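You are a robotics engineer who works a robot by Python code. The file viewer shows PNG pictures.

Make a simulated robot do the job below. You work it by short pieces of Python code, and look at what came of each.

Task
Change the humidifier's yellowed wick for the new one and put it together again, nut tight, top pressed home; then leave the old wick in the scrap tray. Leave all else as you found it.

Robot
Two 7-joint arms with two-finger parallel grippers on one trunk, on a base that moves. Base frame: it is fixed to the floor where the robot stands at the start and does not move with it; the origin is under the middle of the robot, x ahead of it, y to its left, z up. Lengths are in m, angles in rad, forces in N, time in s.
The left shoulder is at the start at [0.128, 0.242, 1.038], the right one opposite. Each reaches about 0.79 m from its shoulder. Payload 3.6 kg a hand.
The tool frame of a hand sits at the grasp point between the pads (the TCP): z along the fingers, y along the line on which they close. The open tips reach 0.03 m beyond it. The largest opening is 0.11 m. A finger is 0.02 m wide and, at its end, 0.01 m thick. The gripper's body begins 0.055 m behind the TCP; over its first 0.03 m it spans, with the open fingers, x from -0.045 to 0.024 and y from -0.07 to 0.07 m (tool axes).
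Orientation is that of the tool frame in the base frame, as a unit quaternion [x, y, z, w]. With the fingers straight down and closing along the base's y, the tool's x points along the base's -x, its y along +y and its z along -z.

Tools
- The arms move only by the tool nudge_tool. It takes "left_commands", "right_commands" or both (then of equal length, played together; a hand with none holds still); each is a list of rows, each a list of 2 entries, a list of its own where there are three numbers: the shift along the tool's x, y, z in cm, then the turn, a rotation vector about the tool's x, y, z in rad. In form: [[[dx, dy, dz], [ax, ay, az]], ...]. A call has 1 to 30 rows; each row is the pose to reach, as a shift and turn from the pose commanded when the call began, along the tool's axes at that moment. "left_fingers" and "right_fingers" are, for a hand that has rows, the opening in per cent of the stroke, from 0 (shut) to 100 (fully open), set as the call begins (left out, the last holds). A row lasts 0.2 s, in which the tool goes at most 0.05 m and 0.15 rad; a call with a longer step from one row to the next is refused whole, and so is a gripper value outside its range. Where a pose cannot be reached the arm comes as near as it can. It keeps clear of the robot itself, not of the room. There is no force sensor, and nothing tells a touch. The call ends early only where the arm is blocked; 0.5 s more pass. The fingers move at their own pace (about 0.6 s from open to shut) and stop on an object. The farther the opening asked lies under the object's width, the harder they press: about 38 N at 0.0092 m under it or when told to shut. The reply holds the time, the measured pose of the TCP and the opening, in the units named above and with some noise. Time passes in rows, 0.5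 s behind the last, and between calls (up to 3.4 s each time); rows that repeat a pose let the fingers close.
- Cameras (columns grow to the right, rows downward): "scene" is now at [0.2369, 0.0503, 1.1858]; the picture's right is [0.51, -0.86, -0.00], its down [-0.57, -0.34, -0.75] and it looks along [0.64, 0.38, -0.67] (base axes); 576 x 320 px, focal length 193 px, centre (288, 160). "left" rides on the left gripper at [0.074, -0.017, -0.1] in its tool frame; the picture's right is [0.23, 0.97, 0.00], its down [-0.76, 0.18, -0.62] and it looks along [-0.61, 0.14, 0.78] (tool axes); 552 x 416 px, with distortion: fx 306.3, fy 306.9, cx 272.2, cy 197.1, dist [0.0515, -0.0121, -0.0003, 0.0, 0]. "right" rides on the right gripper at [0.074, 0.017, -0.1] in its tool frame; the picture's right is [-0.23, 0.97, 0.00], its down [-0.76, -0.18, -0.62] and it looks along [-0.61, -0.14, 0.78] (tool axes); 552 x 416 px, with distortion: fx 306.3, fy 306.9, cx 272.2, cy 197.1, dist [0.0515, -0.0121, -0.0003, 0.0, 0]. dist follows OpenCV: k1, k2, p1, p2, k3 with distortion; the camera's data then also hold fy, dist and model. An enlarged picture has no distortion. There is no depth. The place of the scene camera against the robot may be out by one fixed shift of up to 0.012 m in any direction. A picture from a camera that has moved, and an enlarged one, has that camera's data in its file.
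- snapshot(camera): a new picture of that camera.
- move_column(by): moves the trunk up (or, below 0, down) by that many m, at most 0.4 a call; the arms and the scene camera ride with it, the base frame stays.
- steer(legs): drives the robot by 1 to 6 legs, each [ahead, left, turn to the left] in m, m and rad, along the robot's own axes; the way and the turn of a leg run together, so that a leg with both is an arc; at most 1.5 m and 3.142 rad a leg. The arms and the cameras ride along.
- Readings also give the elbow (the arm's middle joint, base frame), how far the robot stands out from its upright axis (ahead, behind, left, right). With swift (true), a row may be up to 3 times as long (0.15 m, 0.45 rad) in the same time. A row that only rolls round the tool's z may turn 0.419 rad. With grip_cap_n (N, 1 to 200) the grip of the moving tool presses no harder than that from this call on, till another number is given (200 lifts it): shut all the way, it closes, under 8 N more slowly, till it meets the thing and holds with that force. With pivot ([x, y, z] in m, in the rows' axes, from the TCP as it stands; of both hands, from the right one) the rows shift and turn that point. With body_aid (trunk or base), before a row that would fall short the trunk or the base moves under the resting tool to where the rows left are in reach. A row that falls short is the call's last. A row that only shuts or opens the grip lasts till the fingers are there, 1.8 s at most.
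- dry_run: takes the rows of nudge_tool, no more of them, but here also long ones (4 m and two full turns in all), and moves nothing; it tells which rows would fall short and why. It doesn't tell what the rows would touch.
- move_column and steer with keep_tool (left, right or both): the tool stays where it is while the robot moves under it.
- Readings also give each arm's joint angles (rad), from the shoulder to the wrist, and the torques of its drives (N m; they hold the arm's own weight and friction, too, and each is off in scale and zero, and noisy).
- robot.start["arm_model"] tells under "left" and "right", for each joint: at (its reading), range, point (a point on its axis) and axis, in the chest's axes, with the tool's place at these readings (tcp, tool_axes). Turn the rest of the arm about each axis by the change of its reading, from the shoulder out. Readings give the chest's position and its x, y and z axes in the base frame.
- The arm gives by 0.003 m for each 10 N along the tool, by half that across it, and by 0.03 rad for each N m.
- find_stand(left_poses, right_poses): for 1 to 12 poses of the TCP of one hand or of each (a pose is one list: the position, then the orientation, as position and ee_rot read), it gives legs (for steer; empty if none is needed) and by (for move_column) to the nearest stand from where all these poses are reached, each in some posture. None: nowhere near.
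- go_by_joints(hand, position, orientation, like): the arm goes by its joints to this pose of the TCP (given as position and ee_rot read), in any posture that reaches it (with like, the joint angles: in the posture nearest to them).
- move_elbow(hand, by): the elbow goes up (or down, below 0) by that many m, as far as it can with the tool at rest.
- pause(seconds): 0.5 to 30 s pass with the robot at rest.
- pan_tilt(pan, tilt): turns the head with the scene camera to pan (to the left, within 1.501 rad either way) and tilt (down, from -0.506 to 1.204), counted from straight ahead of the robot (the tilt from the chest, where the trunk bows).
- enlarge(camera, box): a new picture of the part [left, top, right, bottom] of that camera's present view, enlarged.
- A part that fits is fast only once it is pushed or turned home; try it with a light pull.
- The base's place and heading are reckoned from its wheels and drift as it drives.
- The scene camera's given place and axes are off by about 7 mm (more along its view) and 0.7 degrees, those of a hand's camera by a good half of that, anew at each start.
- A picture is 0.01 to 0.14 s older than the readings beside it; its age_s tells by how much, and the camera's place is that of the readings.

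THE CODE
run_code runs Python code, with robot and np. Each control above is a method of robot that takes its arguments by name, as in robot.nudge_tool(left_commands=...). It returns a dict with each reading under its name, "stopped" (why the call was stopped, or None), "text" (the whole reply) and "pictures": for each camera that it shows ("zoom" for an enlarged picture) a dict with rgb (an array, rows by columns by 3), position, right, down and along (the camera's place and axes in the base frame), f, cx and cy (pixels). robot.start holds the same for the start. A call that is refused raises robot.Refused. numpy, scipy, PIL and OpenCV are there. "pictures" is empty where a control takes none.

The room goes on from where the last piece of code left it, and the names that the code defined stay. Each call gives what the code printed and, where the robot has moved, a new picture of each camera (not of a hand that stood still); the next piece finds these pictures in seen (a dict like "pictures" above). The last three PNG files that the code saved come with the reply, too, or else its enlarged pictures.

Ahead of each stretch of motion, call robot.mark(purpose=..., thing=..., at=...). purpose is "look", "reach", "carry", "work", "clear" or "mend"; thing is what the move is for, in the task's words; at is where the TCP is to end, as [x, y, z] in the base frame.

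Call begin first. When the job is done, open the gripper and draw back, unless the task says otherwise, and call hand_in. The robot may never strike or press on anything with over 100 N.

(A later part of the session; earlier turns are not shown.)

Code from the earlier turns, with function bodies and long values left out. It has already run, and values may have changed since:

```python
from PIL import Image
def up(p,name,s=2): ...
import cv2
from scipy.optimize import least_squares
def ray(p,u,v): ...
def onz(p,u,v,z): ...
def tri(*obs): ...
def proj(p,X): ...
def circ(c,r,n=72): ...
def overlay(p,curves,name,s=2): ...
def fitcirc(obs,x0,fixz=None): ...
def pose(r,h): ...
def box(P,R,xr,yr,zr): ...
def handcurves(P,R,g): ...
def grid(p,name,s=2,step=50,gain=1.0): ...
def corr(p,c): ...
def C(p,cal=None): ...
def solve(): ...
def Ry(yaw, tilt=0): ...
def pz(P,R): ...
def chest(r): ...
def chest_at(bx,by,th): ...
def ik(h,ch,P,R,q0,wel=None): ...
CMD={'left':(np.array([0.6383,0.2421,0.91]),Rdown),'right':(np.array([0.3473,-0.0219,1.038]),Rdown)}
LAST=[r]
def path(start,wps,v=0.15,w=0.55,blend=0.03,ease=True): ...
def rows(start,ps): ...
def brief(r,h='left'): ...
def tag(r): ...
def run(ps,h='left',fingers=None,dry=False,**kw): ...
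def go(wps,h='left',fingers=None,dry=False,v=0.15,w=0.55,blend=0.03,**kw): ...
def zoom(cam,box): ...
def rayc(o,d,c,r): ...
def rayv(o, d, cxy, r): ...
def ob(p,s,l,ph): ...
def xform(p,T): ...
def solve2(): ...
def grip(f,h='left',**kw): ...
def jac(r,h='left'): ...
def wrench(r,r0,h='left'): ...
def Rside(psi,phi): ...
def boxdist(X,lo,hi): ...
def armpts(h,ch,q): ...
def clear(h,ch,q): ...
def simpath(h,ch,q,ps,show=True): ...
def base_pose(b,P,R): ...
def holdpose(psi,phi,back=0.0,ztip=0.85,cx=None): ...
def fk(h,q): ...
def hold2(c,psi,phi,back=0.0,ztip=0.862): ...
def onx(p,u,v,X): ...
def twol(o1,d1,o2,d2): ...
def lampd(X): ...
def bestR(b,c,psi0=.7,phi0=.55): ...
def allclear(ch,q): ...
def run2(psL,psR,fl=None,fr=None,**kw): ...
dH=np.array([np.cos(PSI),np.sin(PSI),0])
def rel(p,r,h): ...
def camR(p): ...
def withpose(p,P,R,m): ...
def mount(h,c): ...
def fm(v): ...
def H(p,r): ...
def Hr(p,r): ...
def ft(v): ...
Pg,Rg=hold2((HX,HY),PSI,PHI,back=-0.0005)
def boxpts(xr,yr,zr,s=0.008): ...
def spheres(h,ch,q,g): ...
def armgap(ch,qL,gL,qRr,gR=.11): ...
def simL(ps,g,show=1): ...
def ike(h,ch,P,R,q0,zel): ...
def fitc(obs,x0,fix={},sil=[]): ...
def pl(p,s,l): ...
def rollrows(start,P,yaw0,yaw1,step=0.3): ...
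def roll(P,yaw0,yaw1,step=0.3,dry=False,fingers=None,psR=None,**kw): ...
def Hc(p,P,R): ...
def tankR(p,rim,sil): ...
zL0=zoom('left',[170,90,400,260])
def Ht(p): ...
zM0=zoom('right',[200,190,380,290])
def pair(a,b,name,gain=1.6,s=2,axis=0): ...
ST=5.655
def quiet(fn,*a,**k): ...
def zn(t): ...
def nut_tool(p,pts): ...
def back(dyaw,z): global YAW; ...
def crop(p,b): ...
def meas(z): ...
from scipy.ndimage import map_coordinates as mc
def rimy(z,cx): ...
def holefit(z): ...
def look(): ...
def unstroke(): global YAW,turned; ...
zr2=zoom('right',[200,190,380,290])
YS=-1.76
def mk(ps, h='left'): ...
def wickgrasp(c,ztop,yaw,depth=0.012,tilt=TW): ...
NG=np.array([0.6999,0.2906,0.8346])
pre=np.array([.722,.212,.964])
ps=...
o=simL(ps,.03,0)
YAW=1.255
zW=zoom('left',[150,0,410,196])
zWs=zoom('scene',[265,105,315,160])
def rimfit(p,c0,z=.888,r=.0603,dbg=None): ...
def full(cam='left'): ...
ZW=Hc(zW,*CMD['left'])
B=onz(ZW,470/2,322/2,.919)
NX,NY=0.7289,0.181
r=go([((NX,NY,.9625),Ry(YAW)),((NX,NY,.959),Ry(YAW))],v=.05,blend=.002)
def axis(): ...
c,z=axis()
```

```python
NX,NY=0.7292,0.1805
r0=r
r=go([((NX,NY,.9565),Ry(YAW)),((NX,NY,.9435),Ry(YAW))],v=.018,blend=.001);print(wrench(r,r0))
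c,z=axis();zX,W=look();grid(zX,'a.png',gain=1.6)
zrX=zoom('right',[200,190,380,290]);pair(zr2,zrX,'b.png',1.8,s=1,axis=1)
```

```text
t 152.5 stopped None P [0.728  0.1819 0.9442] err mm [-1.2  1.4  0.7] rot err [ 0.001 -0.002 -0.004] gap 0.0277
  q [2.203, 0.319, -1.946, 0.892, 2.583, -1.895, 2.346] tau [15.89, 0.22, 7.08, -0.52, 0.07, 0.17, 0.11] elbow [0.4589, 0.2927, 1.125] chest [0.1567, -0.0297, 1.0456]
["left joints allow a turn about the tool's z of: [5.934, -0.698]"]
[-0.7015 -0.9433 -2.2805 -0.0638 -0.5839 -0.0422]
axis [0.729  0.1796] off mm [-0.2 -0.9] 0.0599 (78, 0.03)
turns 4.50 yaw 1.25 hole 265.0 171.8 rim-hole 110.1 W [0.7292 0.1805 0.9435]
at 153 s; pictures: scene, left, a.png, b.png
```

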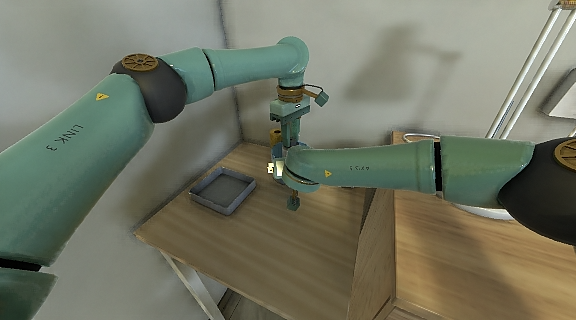

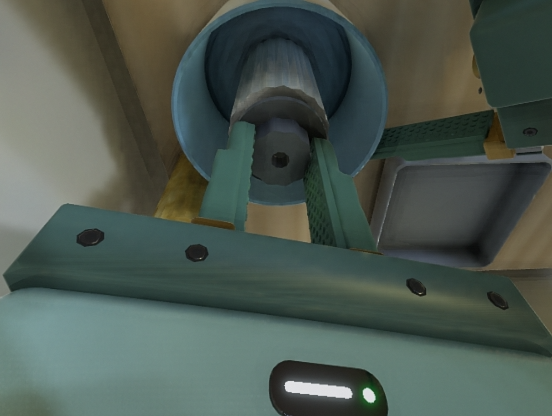

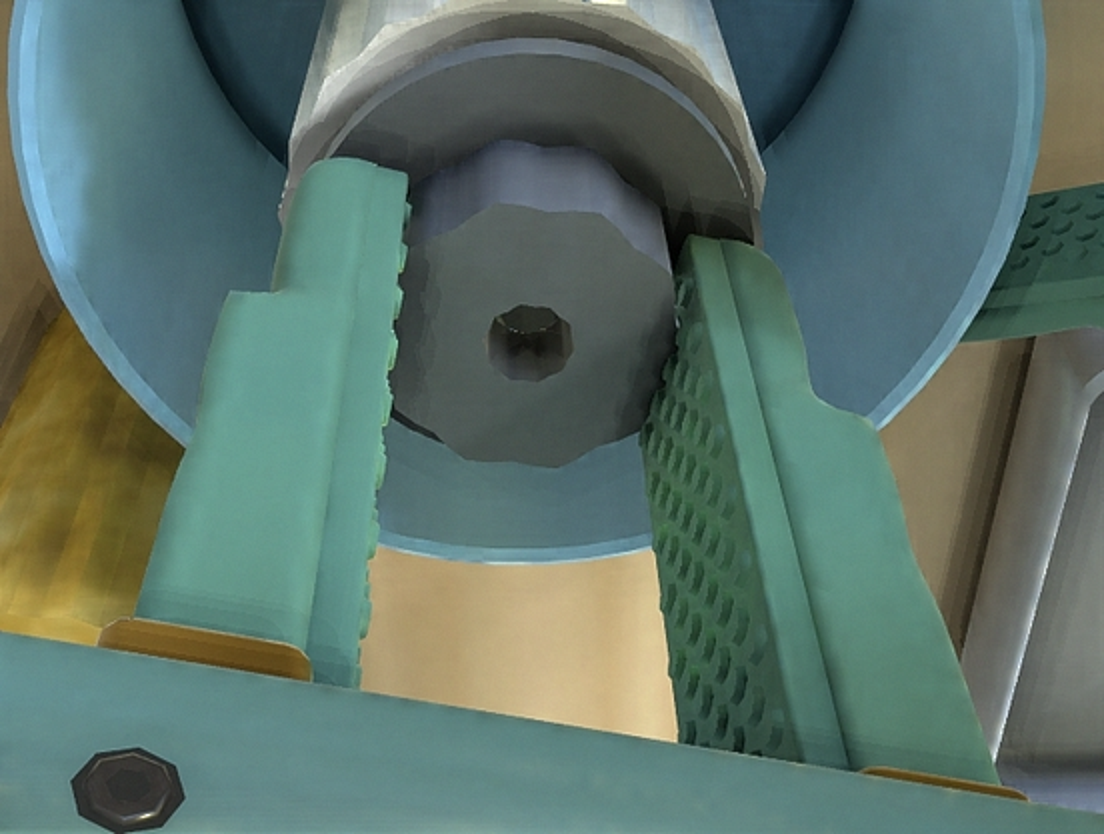

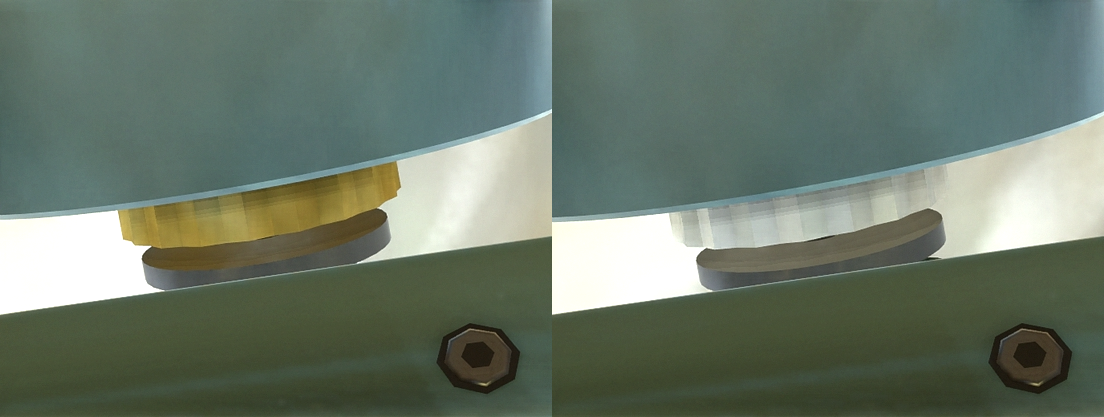

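```python
robot.mark(purpose='work',thing='nut',at=[NX,NY,.9395])
r=quiet(run,[(np.array([NX,NY,.9422]),Ry(YAW))])
r=roll((NX,NY,.9410),YAW,YAW-ST,step=.30,swift=True);YAW-=ST;inn=ST
c,z=axis();zX,W=look();grid(zX,'a.png',gain=1.6)
zrX1=zoom('right',[200,190,380,290]);pair(zrX,zrX1,'b.png',1.8,s=1,axis=1)
```

```text
t 157.5 stopped None P [0.7279 0.1807 0.9428] err mm [-1.3  0.2  1.8] rot err [ 0.002 -0.004 -0.006] gap 0.0264
  q [1.787, 0.26, -0.913, 0.89, 2.154, -2.627, -2.855] tau [14.47, 1.04, 5.27, 3.12, -0.15, -0.18, 0.13] elbow [0.4751, 0.2772, 1.0274] chest [0.156, -0.0301, 1.0461]
["left joints allow a turn about the tool's z of: [0.175, -6.283]"]
axis [0.7297 0.1796] off mm [ 0.5 -0.9] 0.0593 (73, 0.01)
turns 4.50 yaw -4.40 hole 263.7 174.7 rim-hole 112.0 W [0.729  0.1812 0.941 ]
at 157 s; pictures: scene, left, a.png, b.png
```

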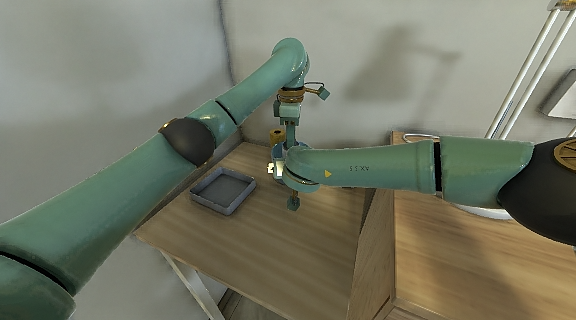

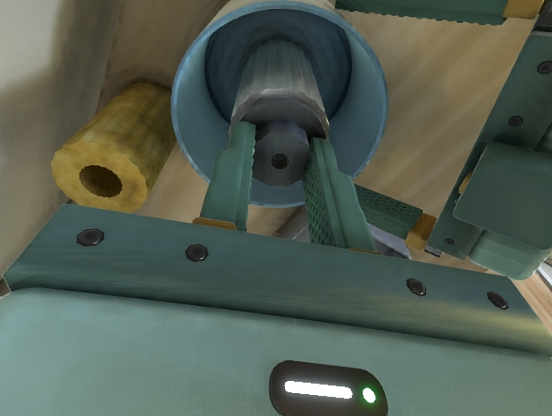

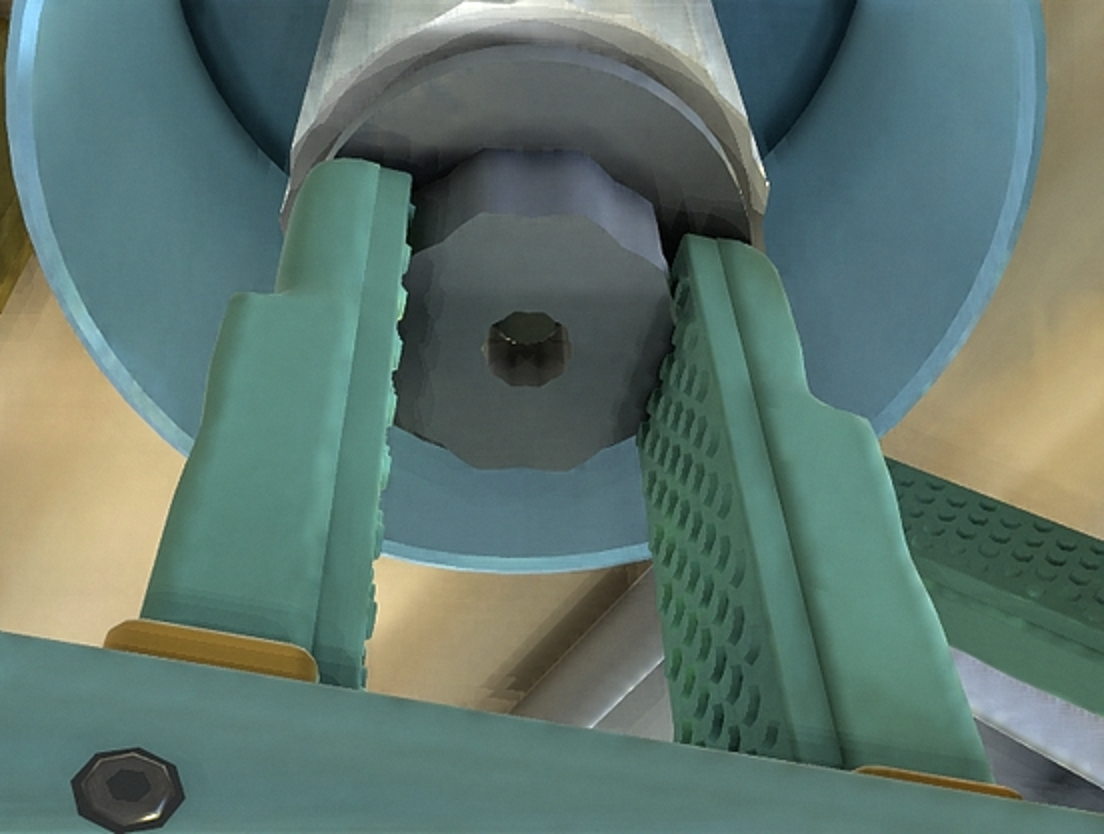

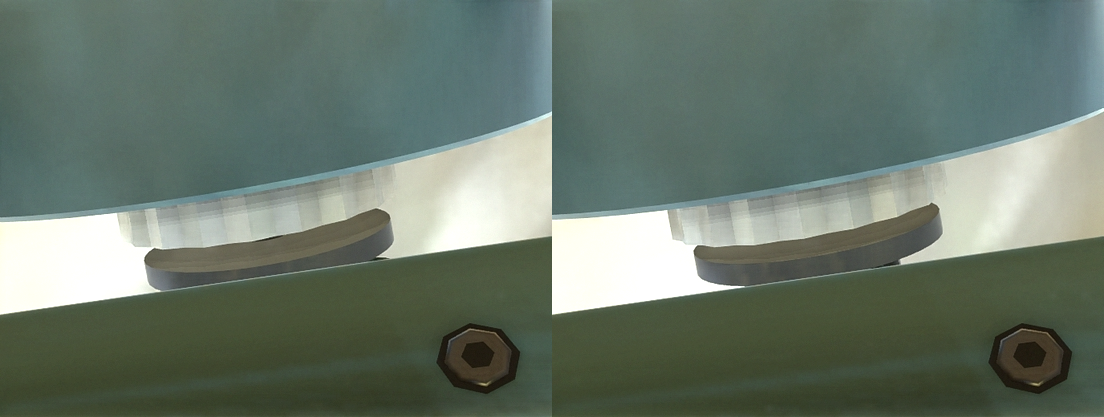

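```python
def zi(t): return 0.9435-t/(2*np.pi)*0.00118
def instroke(ang=ST):
    global YAW,inn,NX,NY
    quiet(grip,40)
    quiet(roll,(NX,NY,zi(inn)),YAW,1.255,step=.41,swift=True);YAW=1.255
    z,W=look()
    if np.linalg.norm(W[:2]-[NX,NY])<.004: NX,NY=(np.array([NX,NY])*.4+W[:2]*.6)
    else: raise Exception('off centre')
    quiet(run,[(np.array([NX,NY,zi(inn)]),CMD['left'][1])]*2,fingers=0)
    r=roll((NX,NY,zi(inn+ang)-.0008),YAW,YAW-ang,step=.36,swift=True);YAW-=ang;inn+=ang
    look();return zoom('right',[200,190,380,290])
zrX2=instroke();zrX3=instroke()
im=np.concatenate([crop(p,(100,160,440,300))['rgb'] for p in (zrX1,zrX2,zrX3,zM0)],0)
Image.fromarray(np.clip(im*1.8,0,255).astype('uint8')).resize((680,1120),Image.BICUBIC).save('a.png');grid(zoom('left',[170,90,400,260]),'b.png',gain=1.6)
```

```text
turns 4.50 yaw 1.25 hole 264.8 170.1 rim-hole 113.3 W [0.7292 0.1801 0.9424]
t 166.2 stopped None P [0.7283 0.1818 0.9438] err mm [-0.9  1.5  3.2] rot err [ 0.001 -0.006  0.001] gap 0.0271
  q [1.784, 0.264, -0.904, 0.897, 2.154, -2.634, -2.845] tau [14.9, -0.38, 4.99, 3.69, 0.45, 0.27, 0.08] elbow [0.4746, 0.2795, 1.0308] chest [0.158, -0.0291, 1.0445]
["left joints allow a turn about the tool's z of: [0.175, -6.283]"]
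turns 4.50 yaw -4.40 hole 265.5 168.9 rim-hole 116.9 W [0.7294 0.1797 0.9406]
turns 4.50 yaw 1.25 hole 259.2 173.8 rim-hole 113.8 W [0.7303 0.1807 0.9414]
t 174.8 stopped None P [0.7292 0.1819 0.942 ] err mm [-0.7  1.4  2.5] rot err [-0.008 -0.001 -0.001] gap 0.028
  q [1.777, 0.257, -0.89, 0.887, 2.142, -2.634, -2.855] tau [15.28, 0.84, 5.5, 3.2, -0.22, -0.55, 0.14] elbow [0.4765, 0.278, 1.0289] chest [0.1574, -0.0302, 1.0452]
["left joints allow a turn about the tool's z of: [0.175, -6.283]"]
turns 4.50 yaw -4.40 hole 263.5 177.0 rim-hole 117.4 W [0.7295 0.1817 0.9395]
at 175 s; pictures: scene, a.png, b.png
```

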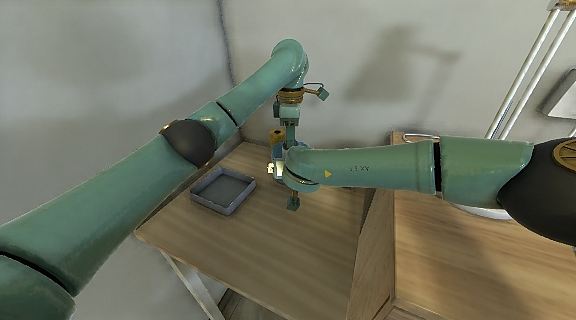

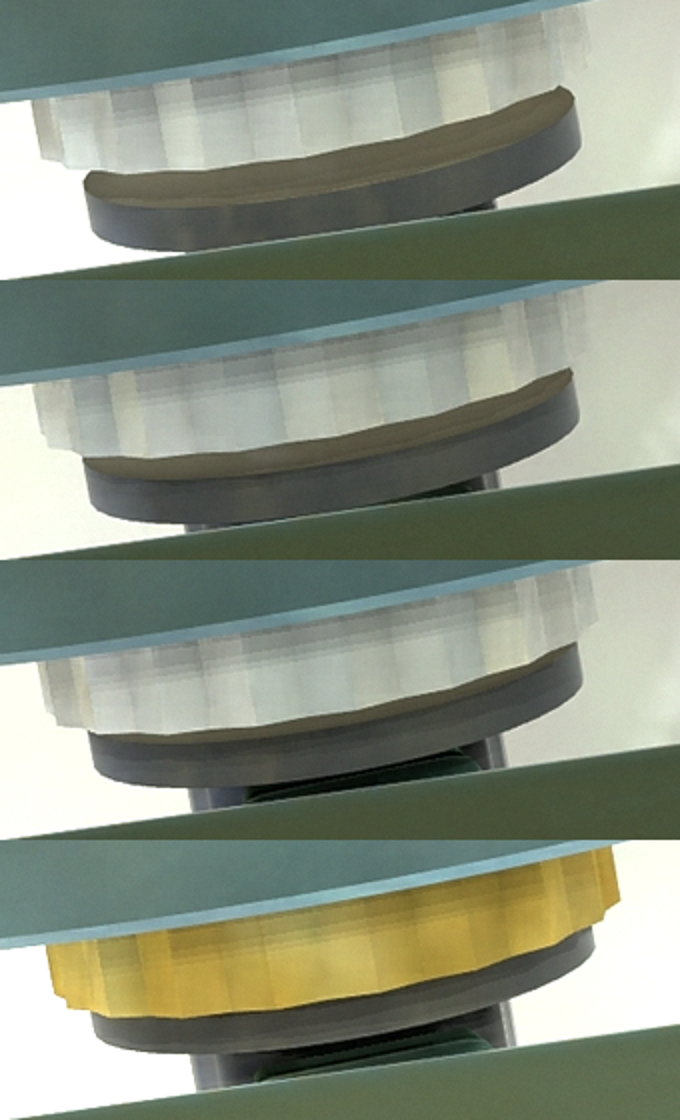

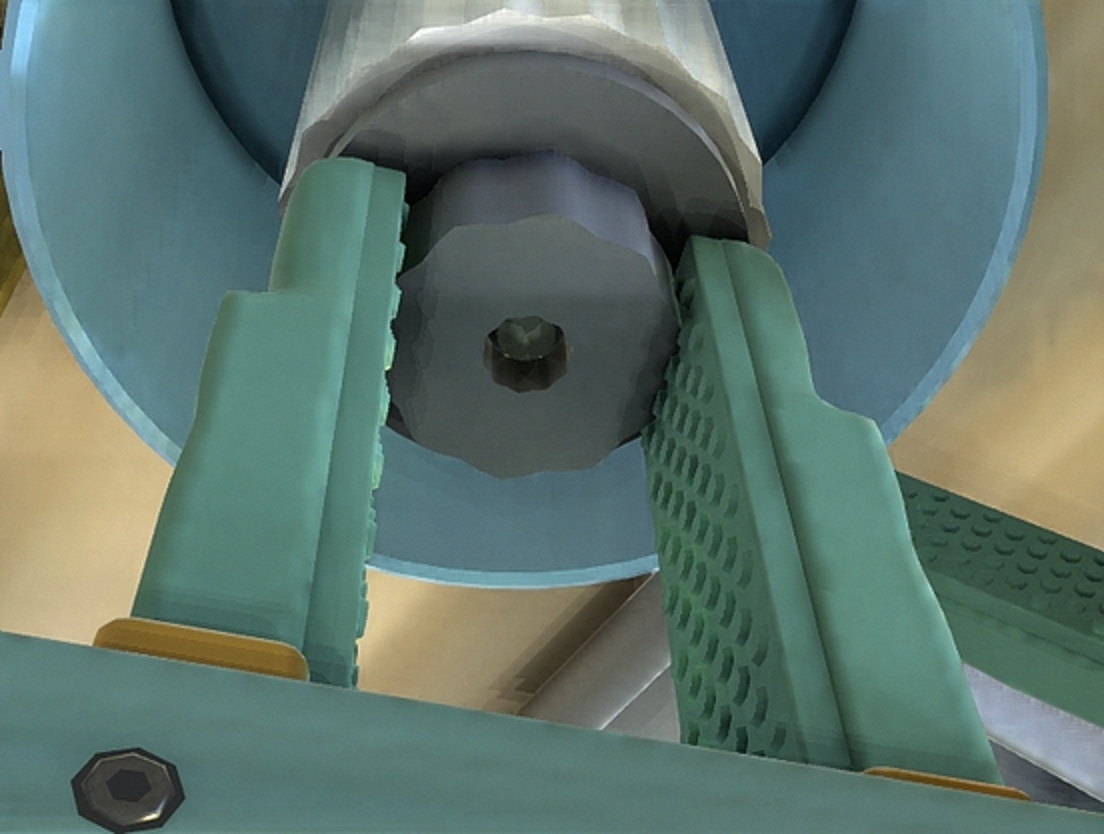

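```python
print(CMD, YAW, inn, NX, NY)
print(Pg, Rg.as_quat() if hasattr(Rg,'as_quat') else Rg, dH)
print(LAST[0]['text'])
```

```text
{'left': (array([0.7299, 0.1805, 0.9395]), Rotation.from_matrix(array([[ 0.3073, -0.9516,  0.    ],
                            [-0.9516, -0.3073, -0.    ],
                            [ 0.    ,  0.    , -1.    ]]))), 'right': (array([0.6775, 0.1542, 0.8722]), Rotation.from_matrix(array([[-0.5113, -0.4969,  0.7012],
                            [-0.2927,  0.8678,  0.4015],
                            [-0.808 ,  0.    , -0.5891]])))} -4.4 16.965 0.7298861363755135 0.18052343832049522
[0.6793 0.1552 0.8722] [-0.2292  0.8614  0.1165  0.438 ] [0.8678 0.4969 0.    ]
time: 174.8
left_position: [0.7292, 0.1819, 0.942]
left_ee_rot: [0.808, -0.589, 0.003, 0.003]
left_finger_gap: 0.028
left_joint angles: [1.777, 0.257, -0.89, 0.887, 2.142, -2.634, -2.855]
left_joint torques: [15.28, 0.84, 5.5, 3.2, -0.22, -0.55, 0.14]
left_elbow: [0.4765, 0.278, 1.0289]
right_position: [0.6771, 0.1544, 0.8743]
right_ee_rot: [-0.229, 0.861, 0.118, 0.438]
right_finger_gap: 0.1099
right_joint angles: [2.07, -0.164, -1.993, 1.346, -2.578, 0.96, -1.862]
right_joint torques: [14.76, 2.8, 7.39, -1.53, -0.62, -0.19, -0.02]
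right_elbow: [0.4791, -0.1828, 1.0887]
left joints allow a turn about the tool's z of: [0.175, -6.283]
trunk travel left (down, up): [-0.158, 0.605]
robot x, y, heading: [0.0446, -0.0325, 0.03]
stands out: [0.747, 0.304, 0.376, 0.303]
chest position: [0.1574, -0.0302, 1.0452]
chest axes: [[0.953, 0.0262, -0.302], [-0.0275, 0.9996, 0.0001], [0.3019, 0.0082, 0.9533]]
head pan, tilt: [0.379, 0.62]
at 175 s; pictures: none, as the robot has not moved
```

```python
robot.mark(purpose="work",thing="nut",at=[float(NX),float(NY),0.9385])
zprev=zoom('right',[200,190,380,290])
z4=instroke()
pair(zprev,z4,'p.png',1.5)
pair(zM0,z4,'q.png',1.5)
```

```text
turns 4.50 yaw 1.25 hole 266.2 174.7 rim-hole 116.0 W [0.7297 0.1812 0.9403]
t 183.3 stopped None P [0.729  0.1809 0.9408] err mm [-0.8 -0.   2.3] rot err [-0.004 -0.002 -0.006] gap 0.0289
  q [1.773, 0.253, -0.88, 0.885, 2.14, -2.648, -2.85] tau [14.85, 1.5, 5.08, 2.36, -0.51, -0.6, 0.08] elbow [0.4747, 0.2772, 1.0252] chest [0.1567, -0.03, 1.0458]
["left joints allow a turn about the tool's z of: [0.175, -6.283]"]
turns 4.50 yaw -4.40 hole 263.8 173.6 rim-hole 119.8 W [0.7297 0.1814 0.9385]
at 183 s; pictures: scene, p.png, q.png
```

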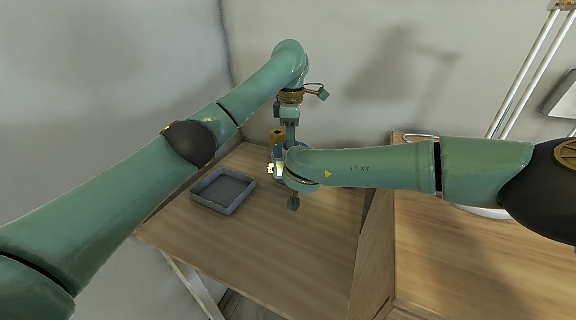

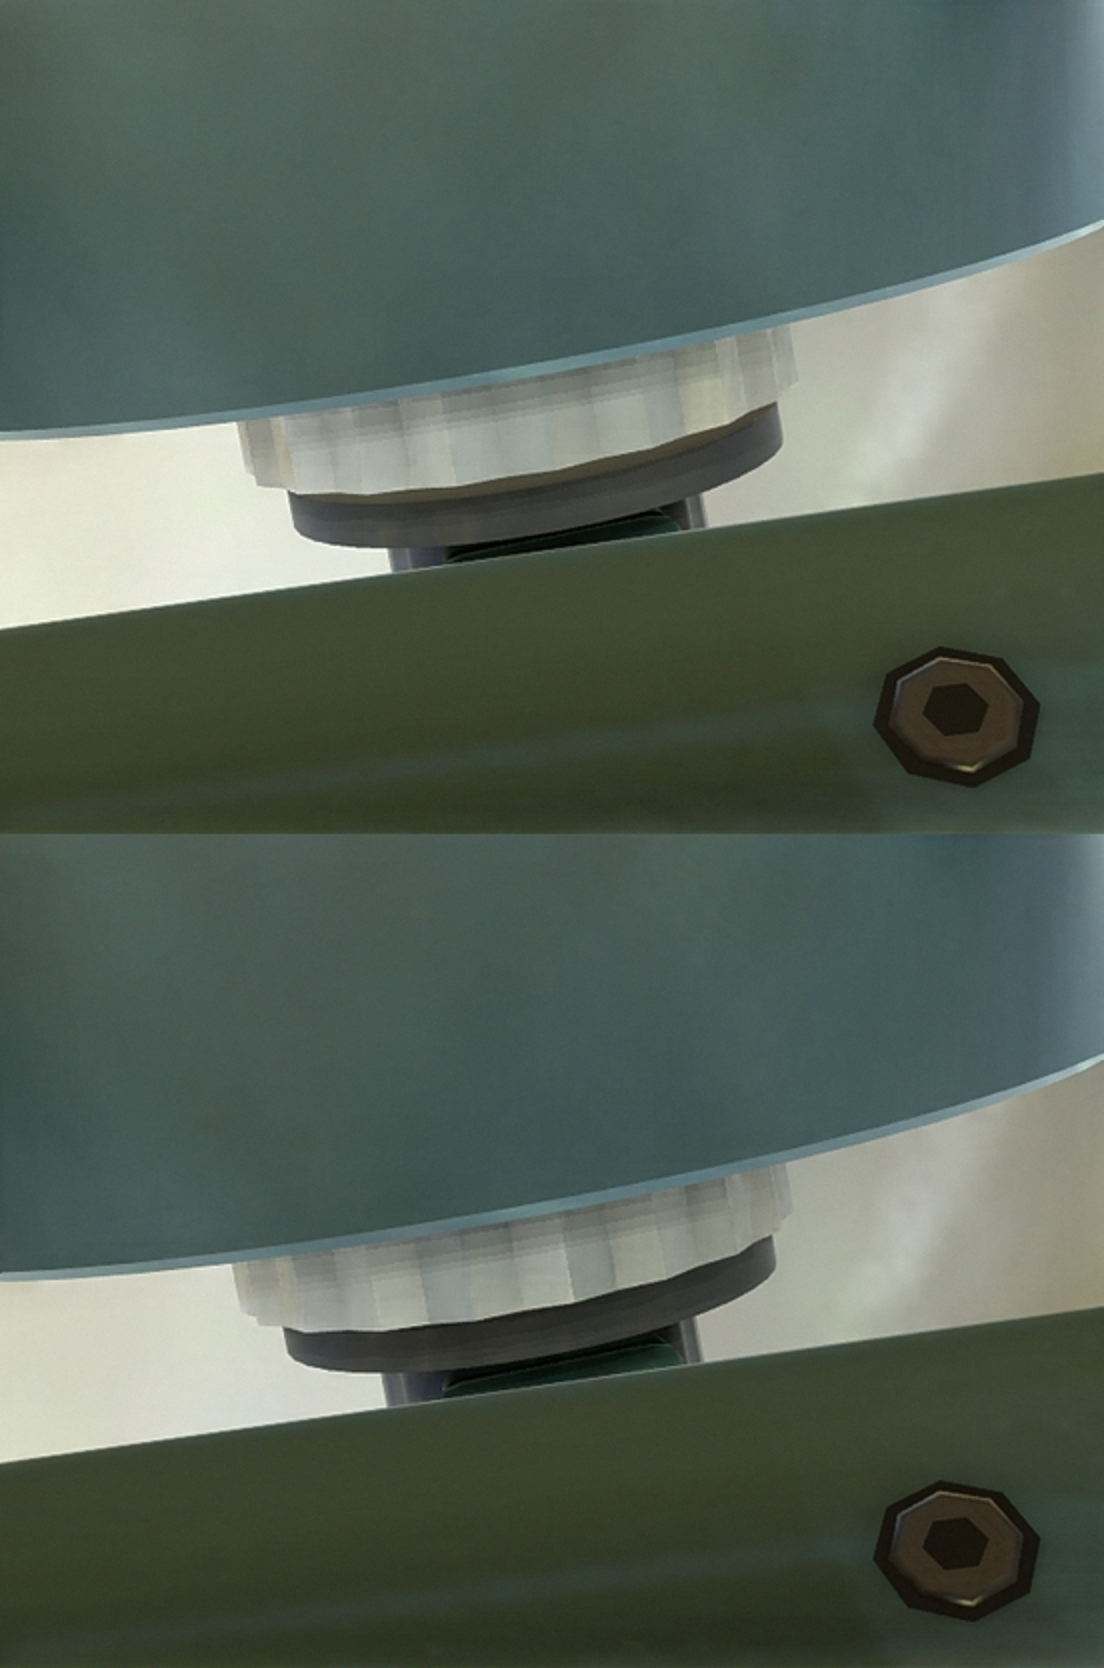

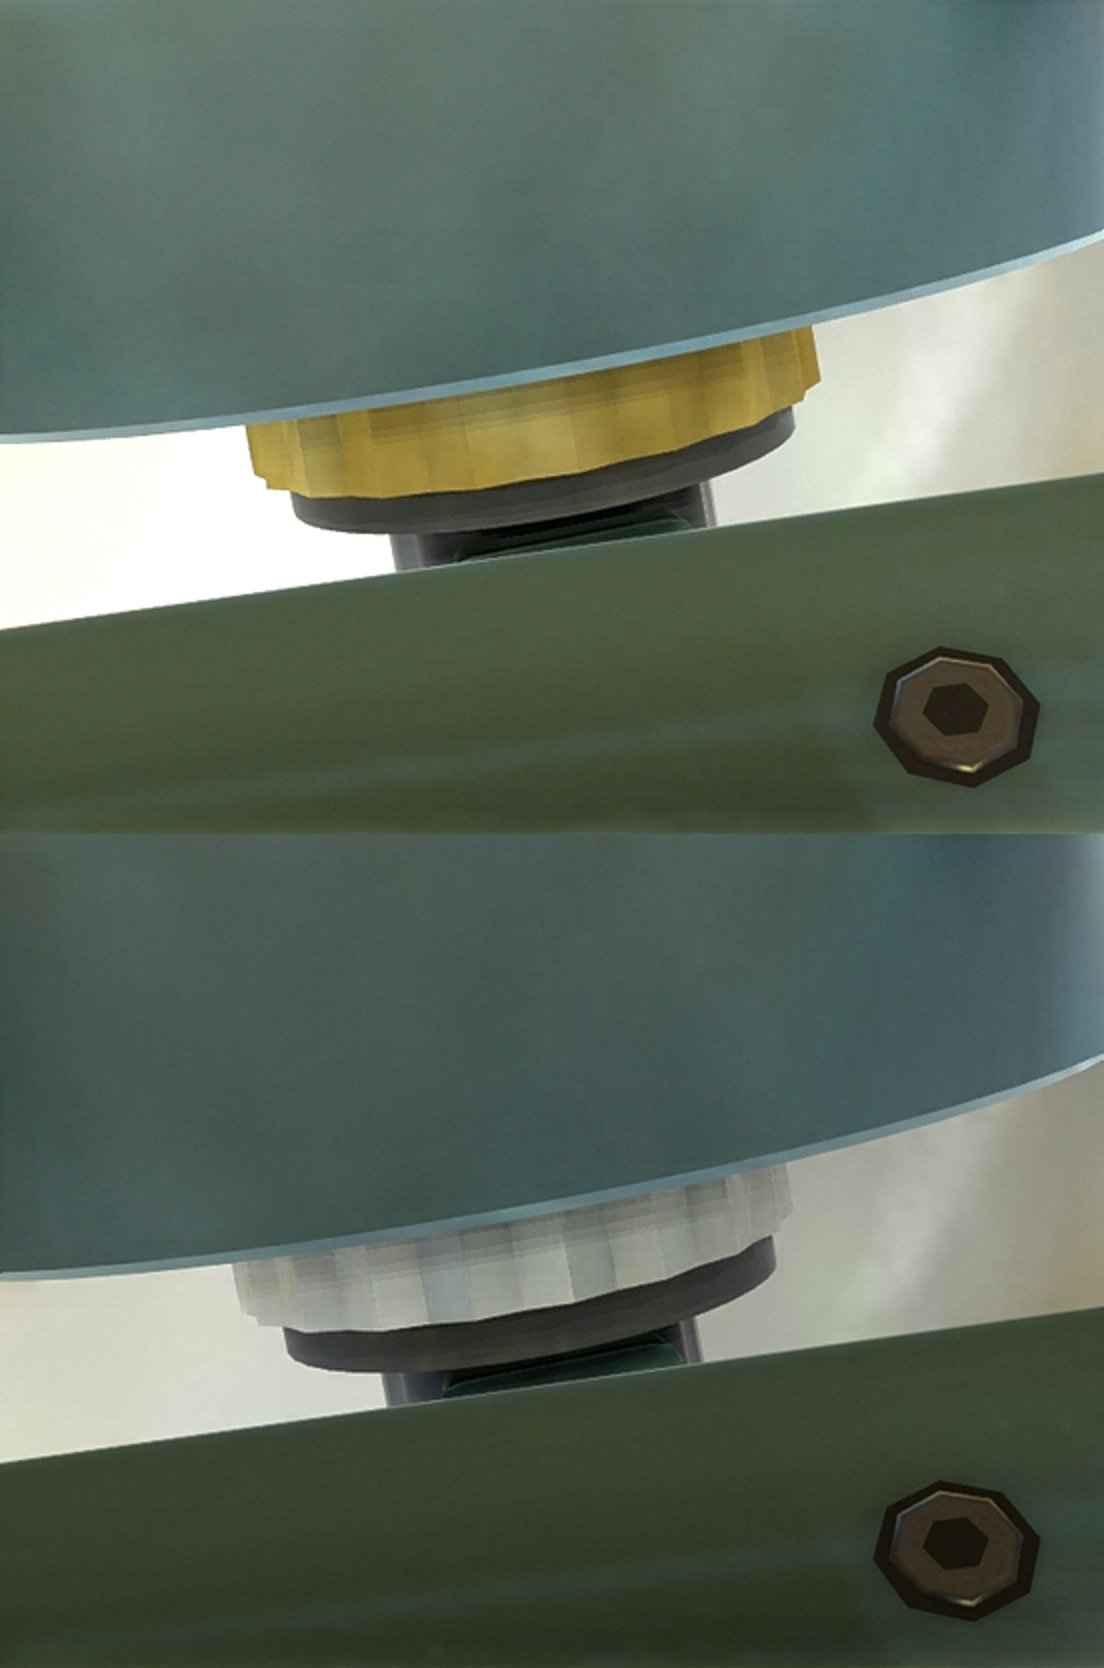

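```python
sl=robot.snapshot(camera='left')['pictures']['left'];sr=robot.snapshot(camera='right')['pictures']['right']
zl=zoom('left',[170,90,400,260])
from PIL import Image
Image.fromarray(sl['rgb']).resize((1104,832)).save('a.png')
Image.fromarray(sr['rgb']).resize((1104,832)).save('b.png')
Image.fromarray(zl['rgb']).save('c.png')
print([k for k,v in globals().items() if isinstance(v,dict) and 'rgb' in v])
```

```text
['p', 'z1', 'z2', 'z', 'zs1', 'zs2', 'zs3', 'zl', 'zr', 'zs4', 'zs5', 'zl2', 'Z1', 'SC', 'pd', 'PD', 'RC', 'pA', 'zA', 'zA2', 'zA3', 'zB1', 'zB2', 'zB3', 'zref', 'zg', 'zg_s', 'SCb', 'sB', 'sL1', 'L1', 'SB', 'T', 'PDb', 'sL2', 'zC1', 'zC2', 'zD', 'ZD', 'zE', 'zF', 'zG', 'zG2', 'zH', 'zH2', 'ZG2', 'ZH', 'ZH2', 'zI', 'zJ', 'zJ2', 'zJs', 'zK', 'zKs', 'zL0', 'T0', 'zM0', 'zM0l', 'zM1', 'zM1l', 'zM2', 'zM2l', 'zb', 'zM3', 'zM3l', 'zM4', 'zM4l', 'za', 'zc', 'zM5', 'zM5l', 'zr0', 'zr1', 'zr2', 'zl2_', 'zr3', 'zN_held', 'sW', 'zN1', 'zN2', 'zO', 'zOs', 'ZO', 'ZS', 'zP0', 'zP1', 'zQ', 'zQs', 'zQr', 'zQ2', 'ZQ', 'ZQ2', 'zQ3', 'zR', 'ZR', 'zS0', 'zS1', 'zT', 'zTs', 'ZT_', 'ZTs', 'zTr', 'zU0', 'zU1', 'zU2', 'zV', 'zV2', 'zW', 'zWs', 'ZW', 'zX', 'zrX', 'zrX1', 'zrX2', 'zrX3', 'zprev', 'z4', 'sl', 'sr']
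at 183 s; pictures: a.png, b.png, c.png
```

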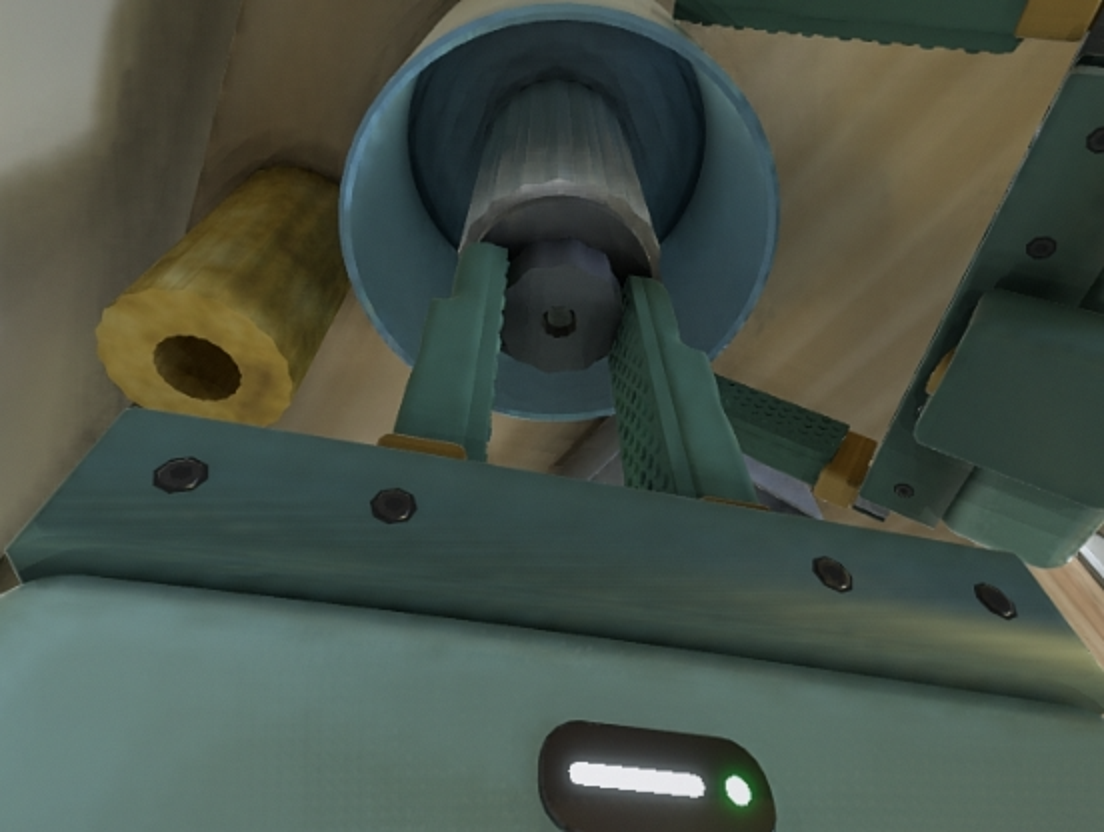

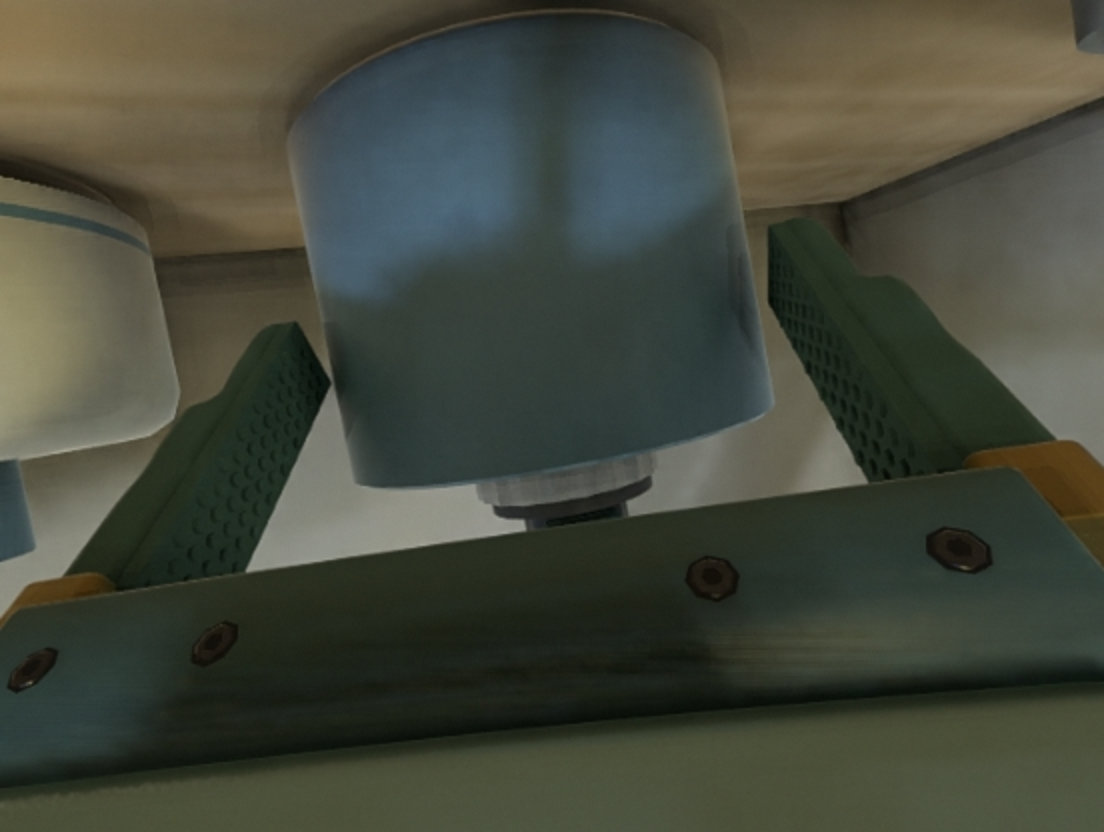

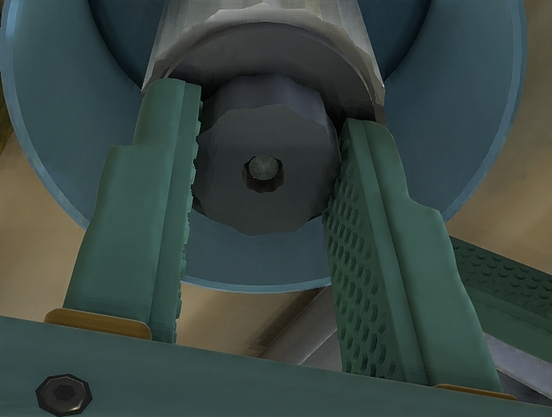

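```python
import cv2
def enh(p,rows_=slice(0,300)):
    g=p['rgb'].astype(np.float32).mean(2)[rows_]
    h=cv2.GaussianBlur(g,(0,0),3)-cv2.GaussianBlur(g,(0,0),16)
    return np.clip(128+h*60,0,255).astype(np.uint8)
ims=[enh(p) for p in [zrX,zrX1,zrX2,zrX3,zprev,z4]]
print([i.shape for i in ims])
Image.fromarray(np.vstack([np.hstack(ims[:2]),np.hstack(ims[2:4]),np.hstack(ims[4:])])).save('a.png')
ims=[cv2.resize(np.clip(p['rgb'][150:300,100:420].astype(float)*1.6,0,255).astype(np.uint8),None,fx=2,fy=2,interpolation=cv2.INTER_CUBIC) for p in [zrX1,zrX2,zrX3,zprev,z4,zM0]]
Image.fromarray(np.vstack([np.hstack(ims[:2]),np.hstack(ims[2:4]),np.hstack(ims[4:])])).save('b.png')
```

```text
[(300, 552), (300, 552), (300, 552), (300, 552), (300, 552), (300, 552)]
at 183 s; pictures: a.png, b.png
```

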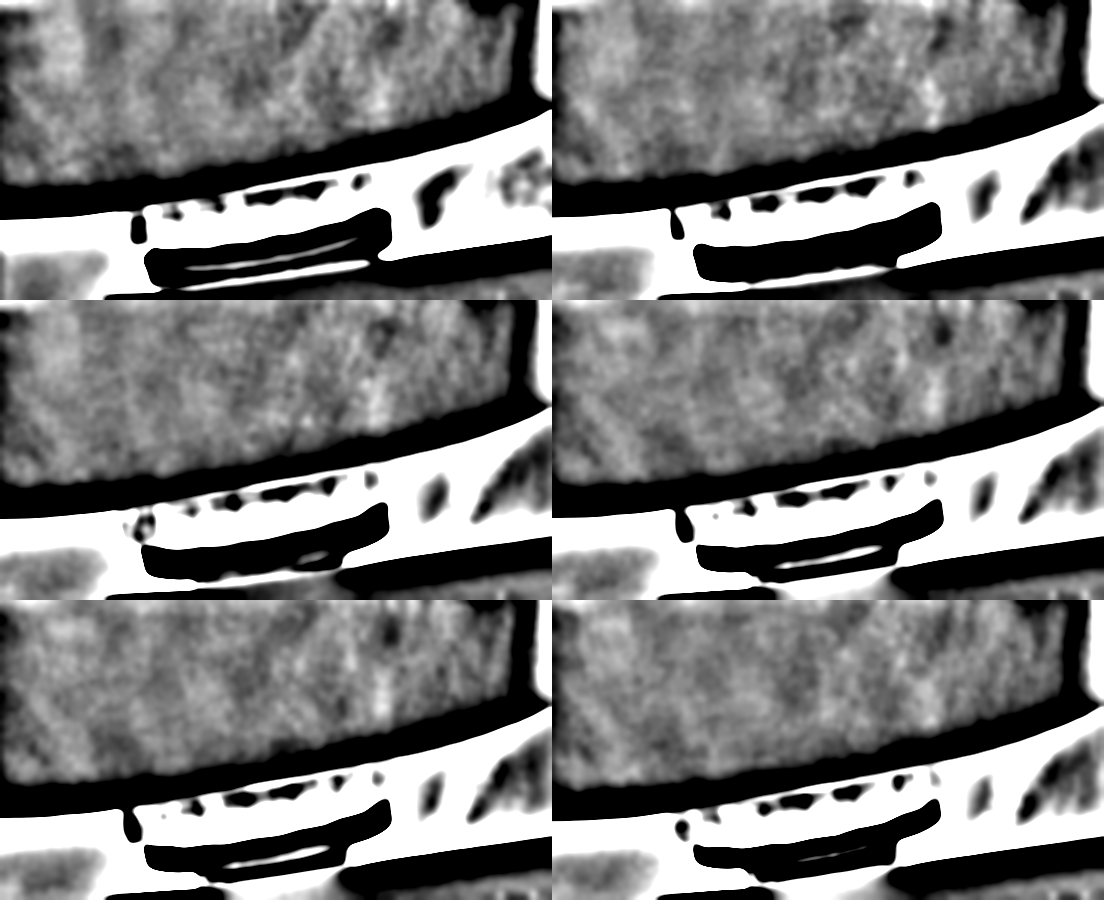

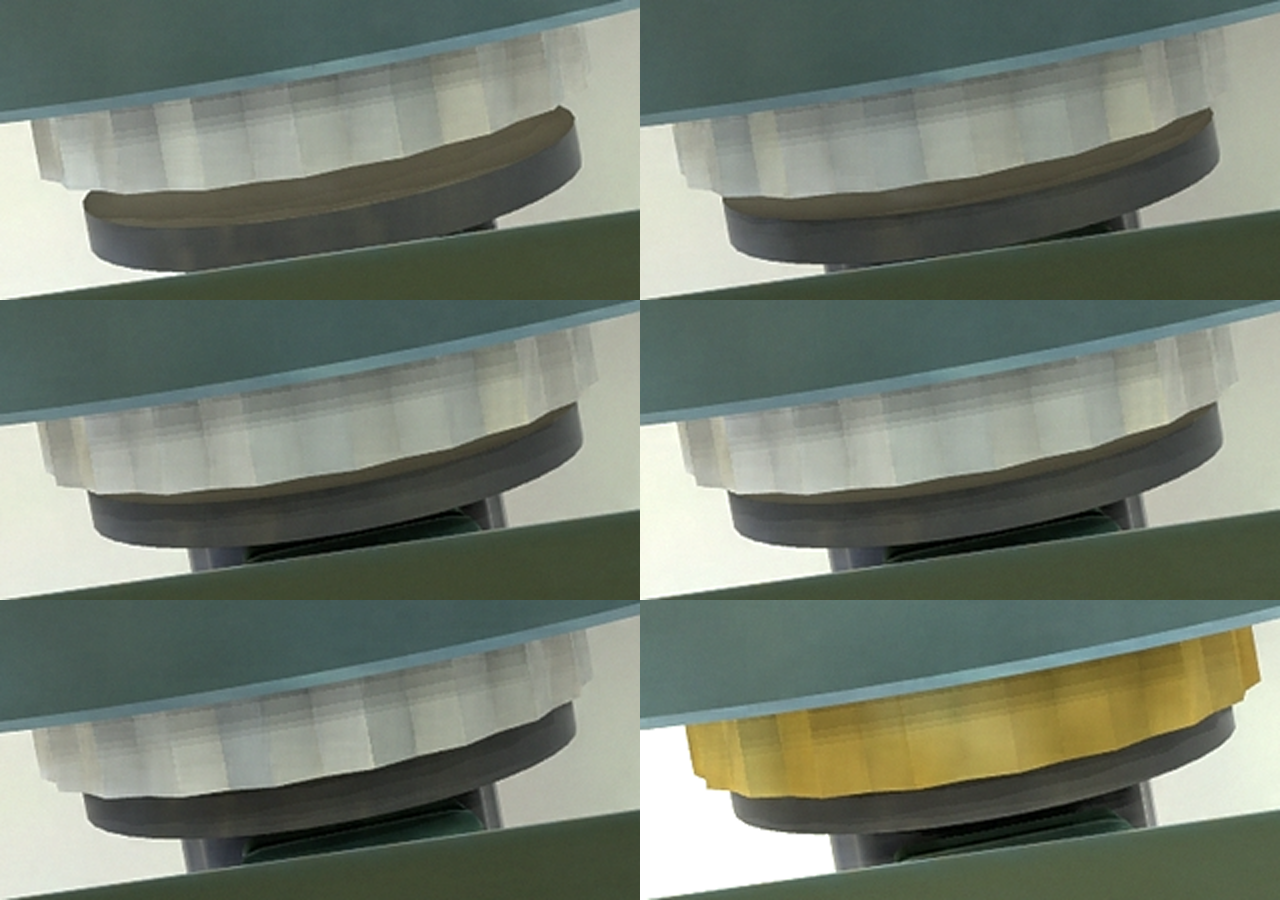

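```python
robot.mark(purpose="work",thing="nut",at=[float(NX),float(NY),0.9385])
quiet(grip,40)
PgN=Pg+np.array([NX-.7261,NY-.1809,0])
psR=path(CMD['right'],[(PgN,Rg)],v=.006)
quiet(roll,(NX,NY,0.9385),YAW,1.255,step=.41,swift=True,psR=psR);YAW=1.255
z,W=look()
assert np.linalg.norm(W[:2]-[NX,NY])<.003
NX,NY=(np.array([NX,NY])*.4+W[:2]*.6)
run([(np.array([NX,NY,0.9385]),CMD['left'][1])]*2,fingers=0)
r=grip(0,'right',grip_cap_n=26)
ZL=[zoom('left',[215,120,335,210])];ZRr=[zoom('right',[200,190,380,290])]
t0=r['left_joint torques'][6];hits=0
for a in [1.5,.8,.8,.8,.8,.8]:
    r=roll((NX,NY,0.938),YAW,YAW-a,step=.27);YAW-=a;inn+=a
    ZL.append(zoom('left',[215,120,335,210]));ZRr.append(zoom('right',[200,190,380,290]))
    tq=r['left_joint torques'][6];print('yaw',YAW,'tq',tq,'right gap',r['right_finger_gap'],r['right_joint torques'])
    if abs(tq)>.45 or r['stopped']: break
def sheet(L,name,cols=2,gain=1.6):
    ims=[np.clip(p['rgb'].astype(float)*gain,0,255).astype(np.uint8) for p in L]
    while len(ims)%cols: ims.append(np.zeros_like(ims[0]))
    Image.fromarray(np.vstack([np.hstack(ims[i:i+cols]) for i in range(0,len(ims),cols)])).save(name)
sheet(ZL,'a.png',3,2.2);sheet(ZRr,'b.png',3,1.4)
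```

```text
turns 4.50 yaw 1.25 hole 264.9 173.7 rim-hole 120.8 W [0.7298 0.1814 0.9385]
t 188.2 stopped None P [0.7292 0.1825 0.9393] err mm [-0.6  1.3  0.8] rot err [-0.002 -0.001  0.005] gap 0.0288
  q [2.204, 0.316, -1.976, 0.892, 2.592, -1.869, 2.334] tau [16.84, -0.15, 6.81, -0.7, 0.01, -0.08, 0.08] elbow [0.4606, 0.2936, 1.1261] chest [0.1579, -0.0293, 1.0443]
["left joints allow a turn about the tool's z of: [5.934, -0.873]"]
t 188.8 stopped None P [0.6819 0.1562 0.8731] err mm [-1.   1.   0.9] rot err [ 0.     0.003 -0.005] gap 0.1094
  q [2.07, -0.169, -1.991, 1.323, -2.559, 0.955, -1.878] tau [15.56, 1.53, 8.07, -1.88, -0.93, -0.63, -0.07] elbow [0.4809, -0.1829, 1.0873] chest [0.1579, -0.0294, 1.0443]
["right joints allow a turn about the tool's z of: [5.236, -1.571]"]
t 190.6 stopped None P [0.7294 0.1814 0.94  ] err mm [-0.4  0.2  2. ] rot err [-0.002  0.002  0.   ] gap 0.0288
  q [2.056, 0.342, -1.611, 0.88, 2.398, -2.087, 0.977] tau [16.53, 0.14, 7.85, 1.32, 0.11, -0.11, 0.07] elbow [0.4644, 0.2975, 1.0911] chest [0.1579, -0.0294, 1.0443]
["left joints allow a turn about the tool's z of: [4.363, -2.269]"]
yaw -0.2450000000000001 tq 0.07 right gap 0.1086 [15.79, 2.98, 7.72, -2.09, -0.96, -0.29, 0.02]
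t 191.8 stopped None P [0.7291 0.1816 0.9399] err mm [-0.7  0.4  1.9] rot err [-0.003 -0.001 -0.   ] gap 0.0288
  q [2.002, 0.344, -1.475, 0.885, 2.339, -2.178, 0.237] tau [16.02, 0.84, 7.24, 1.71, 0.06, -0.21, 0.08] elbow [0.4654, 0.2961, 1.0779] chest [0.1581, -0.0296, 1.0447]
["left joints allow a turn about the tool's z of: [3.665, -3.142]"]
yaw -1.0450000000000002 tq 0.08 right gap 0.1083 [15.75, 3.91, 7.17, -3.18, -1.06, -0.05, -0.07]
t 193.2 stopped None P [0.7292 0.1813 0.9398] err mm [-0.6  0.1  1.8] rot err [-0.    -0.003  0.   ] gap 0.0288
  q [1.93, 0.332, -1.299, 0.89, 2.262, -2.3, -0.487] tau [17.01, 0.31, 6.44, 2.07, 0.19, -0.61, 0.02] elbow [0.4706, 0.2954, 1.0614] chest [0.1582, -0.0297, 1.0447]
["left joints allow a turn about the tool's z of: [2.793, -3.84]"]
yaw -1.8450000000000002 tq 0.02 right gap 0.1068 [15.62, 4.24, 7.27, -2.78, -0.8, -0.07, -0.05]
t 194.8 stopped None P [0.7296 0.1831 0.9394] err mm [-0.2  1.9  1.4] rot err [ 0.001 -0.01   0.005] gap 0.0268
  q [1.859, 0.318, -1.122, 0.906, 2.194, -2.426, -1.21] tau [15.45, -0.2, 6.31, 3.44, 0.66, 0.12, 0.02] elbow [0.4723, 0.2923, 1.0467] chest [0.1578, -0.03, 1.0448]
["left joints allow a turn about the tool's z of: [1.92, -4.712]"]
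yaw -2.6450000000000005 tq 0.02 right gap 0.0988 [16.39, 3.55, 8.02, -4.3, -1.66, -0.63, -0.02]
t 196.0 stopped None P [0.7296 0.1881 0.9403] err mm [-0.2  6.9  2.3] rot err [ 0.025 -0.012  0.012] gap 0.0218
  q [1.82, 0.288, -1.007, 0.894, 2.152, -2.543, -1.946] tau [14.28, -4.54, 7.15, 4.97, 2.1, 2.33, -0.02] elbow [0.4734, 0.2843, 1.0345] chest [0.1573, -0.0298, 1.0439]
["left joints allow a turn about the tool's z of: [1.222, -5.411]"]
yaw -3.4450000000000003 tq -0.02 right gap 0.0784 [17.03, -1.76, 10.57, -2.04, -2.21, -2.76, -0.46]
t 197.6 stopped None P [0.7273 0.183  0.9388] err mm [-2.5  1.8  0.8] rot err [-0.001 -0.002  0.001] gap 0.0
  q [1.765, 0.25, -0.864, 0.888, 2.133, -2.66, -2.683] tau [17.14, 0.63, 5.51, 3.51, 0.04, -0.18, 0.07] elbow [0.4736, 0.2772, 1.0243] chest [0.156, -0.0296, 1.0453]
["left joints allow a turn about the tool's z of: [0.349, -6.283]"]
yaw -4.245 tq 0.07 right gap 0.0331 [14.64, 2.27, 7.59, -1.45, -0.8, -0.26, -0.02]
at 198 s; pictures: scene, right, left, a.png, b.png
```

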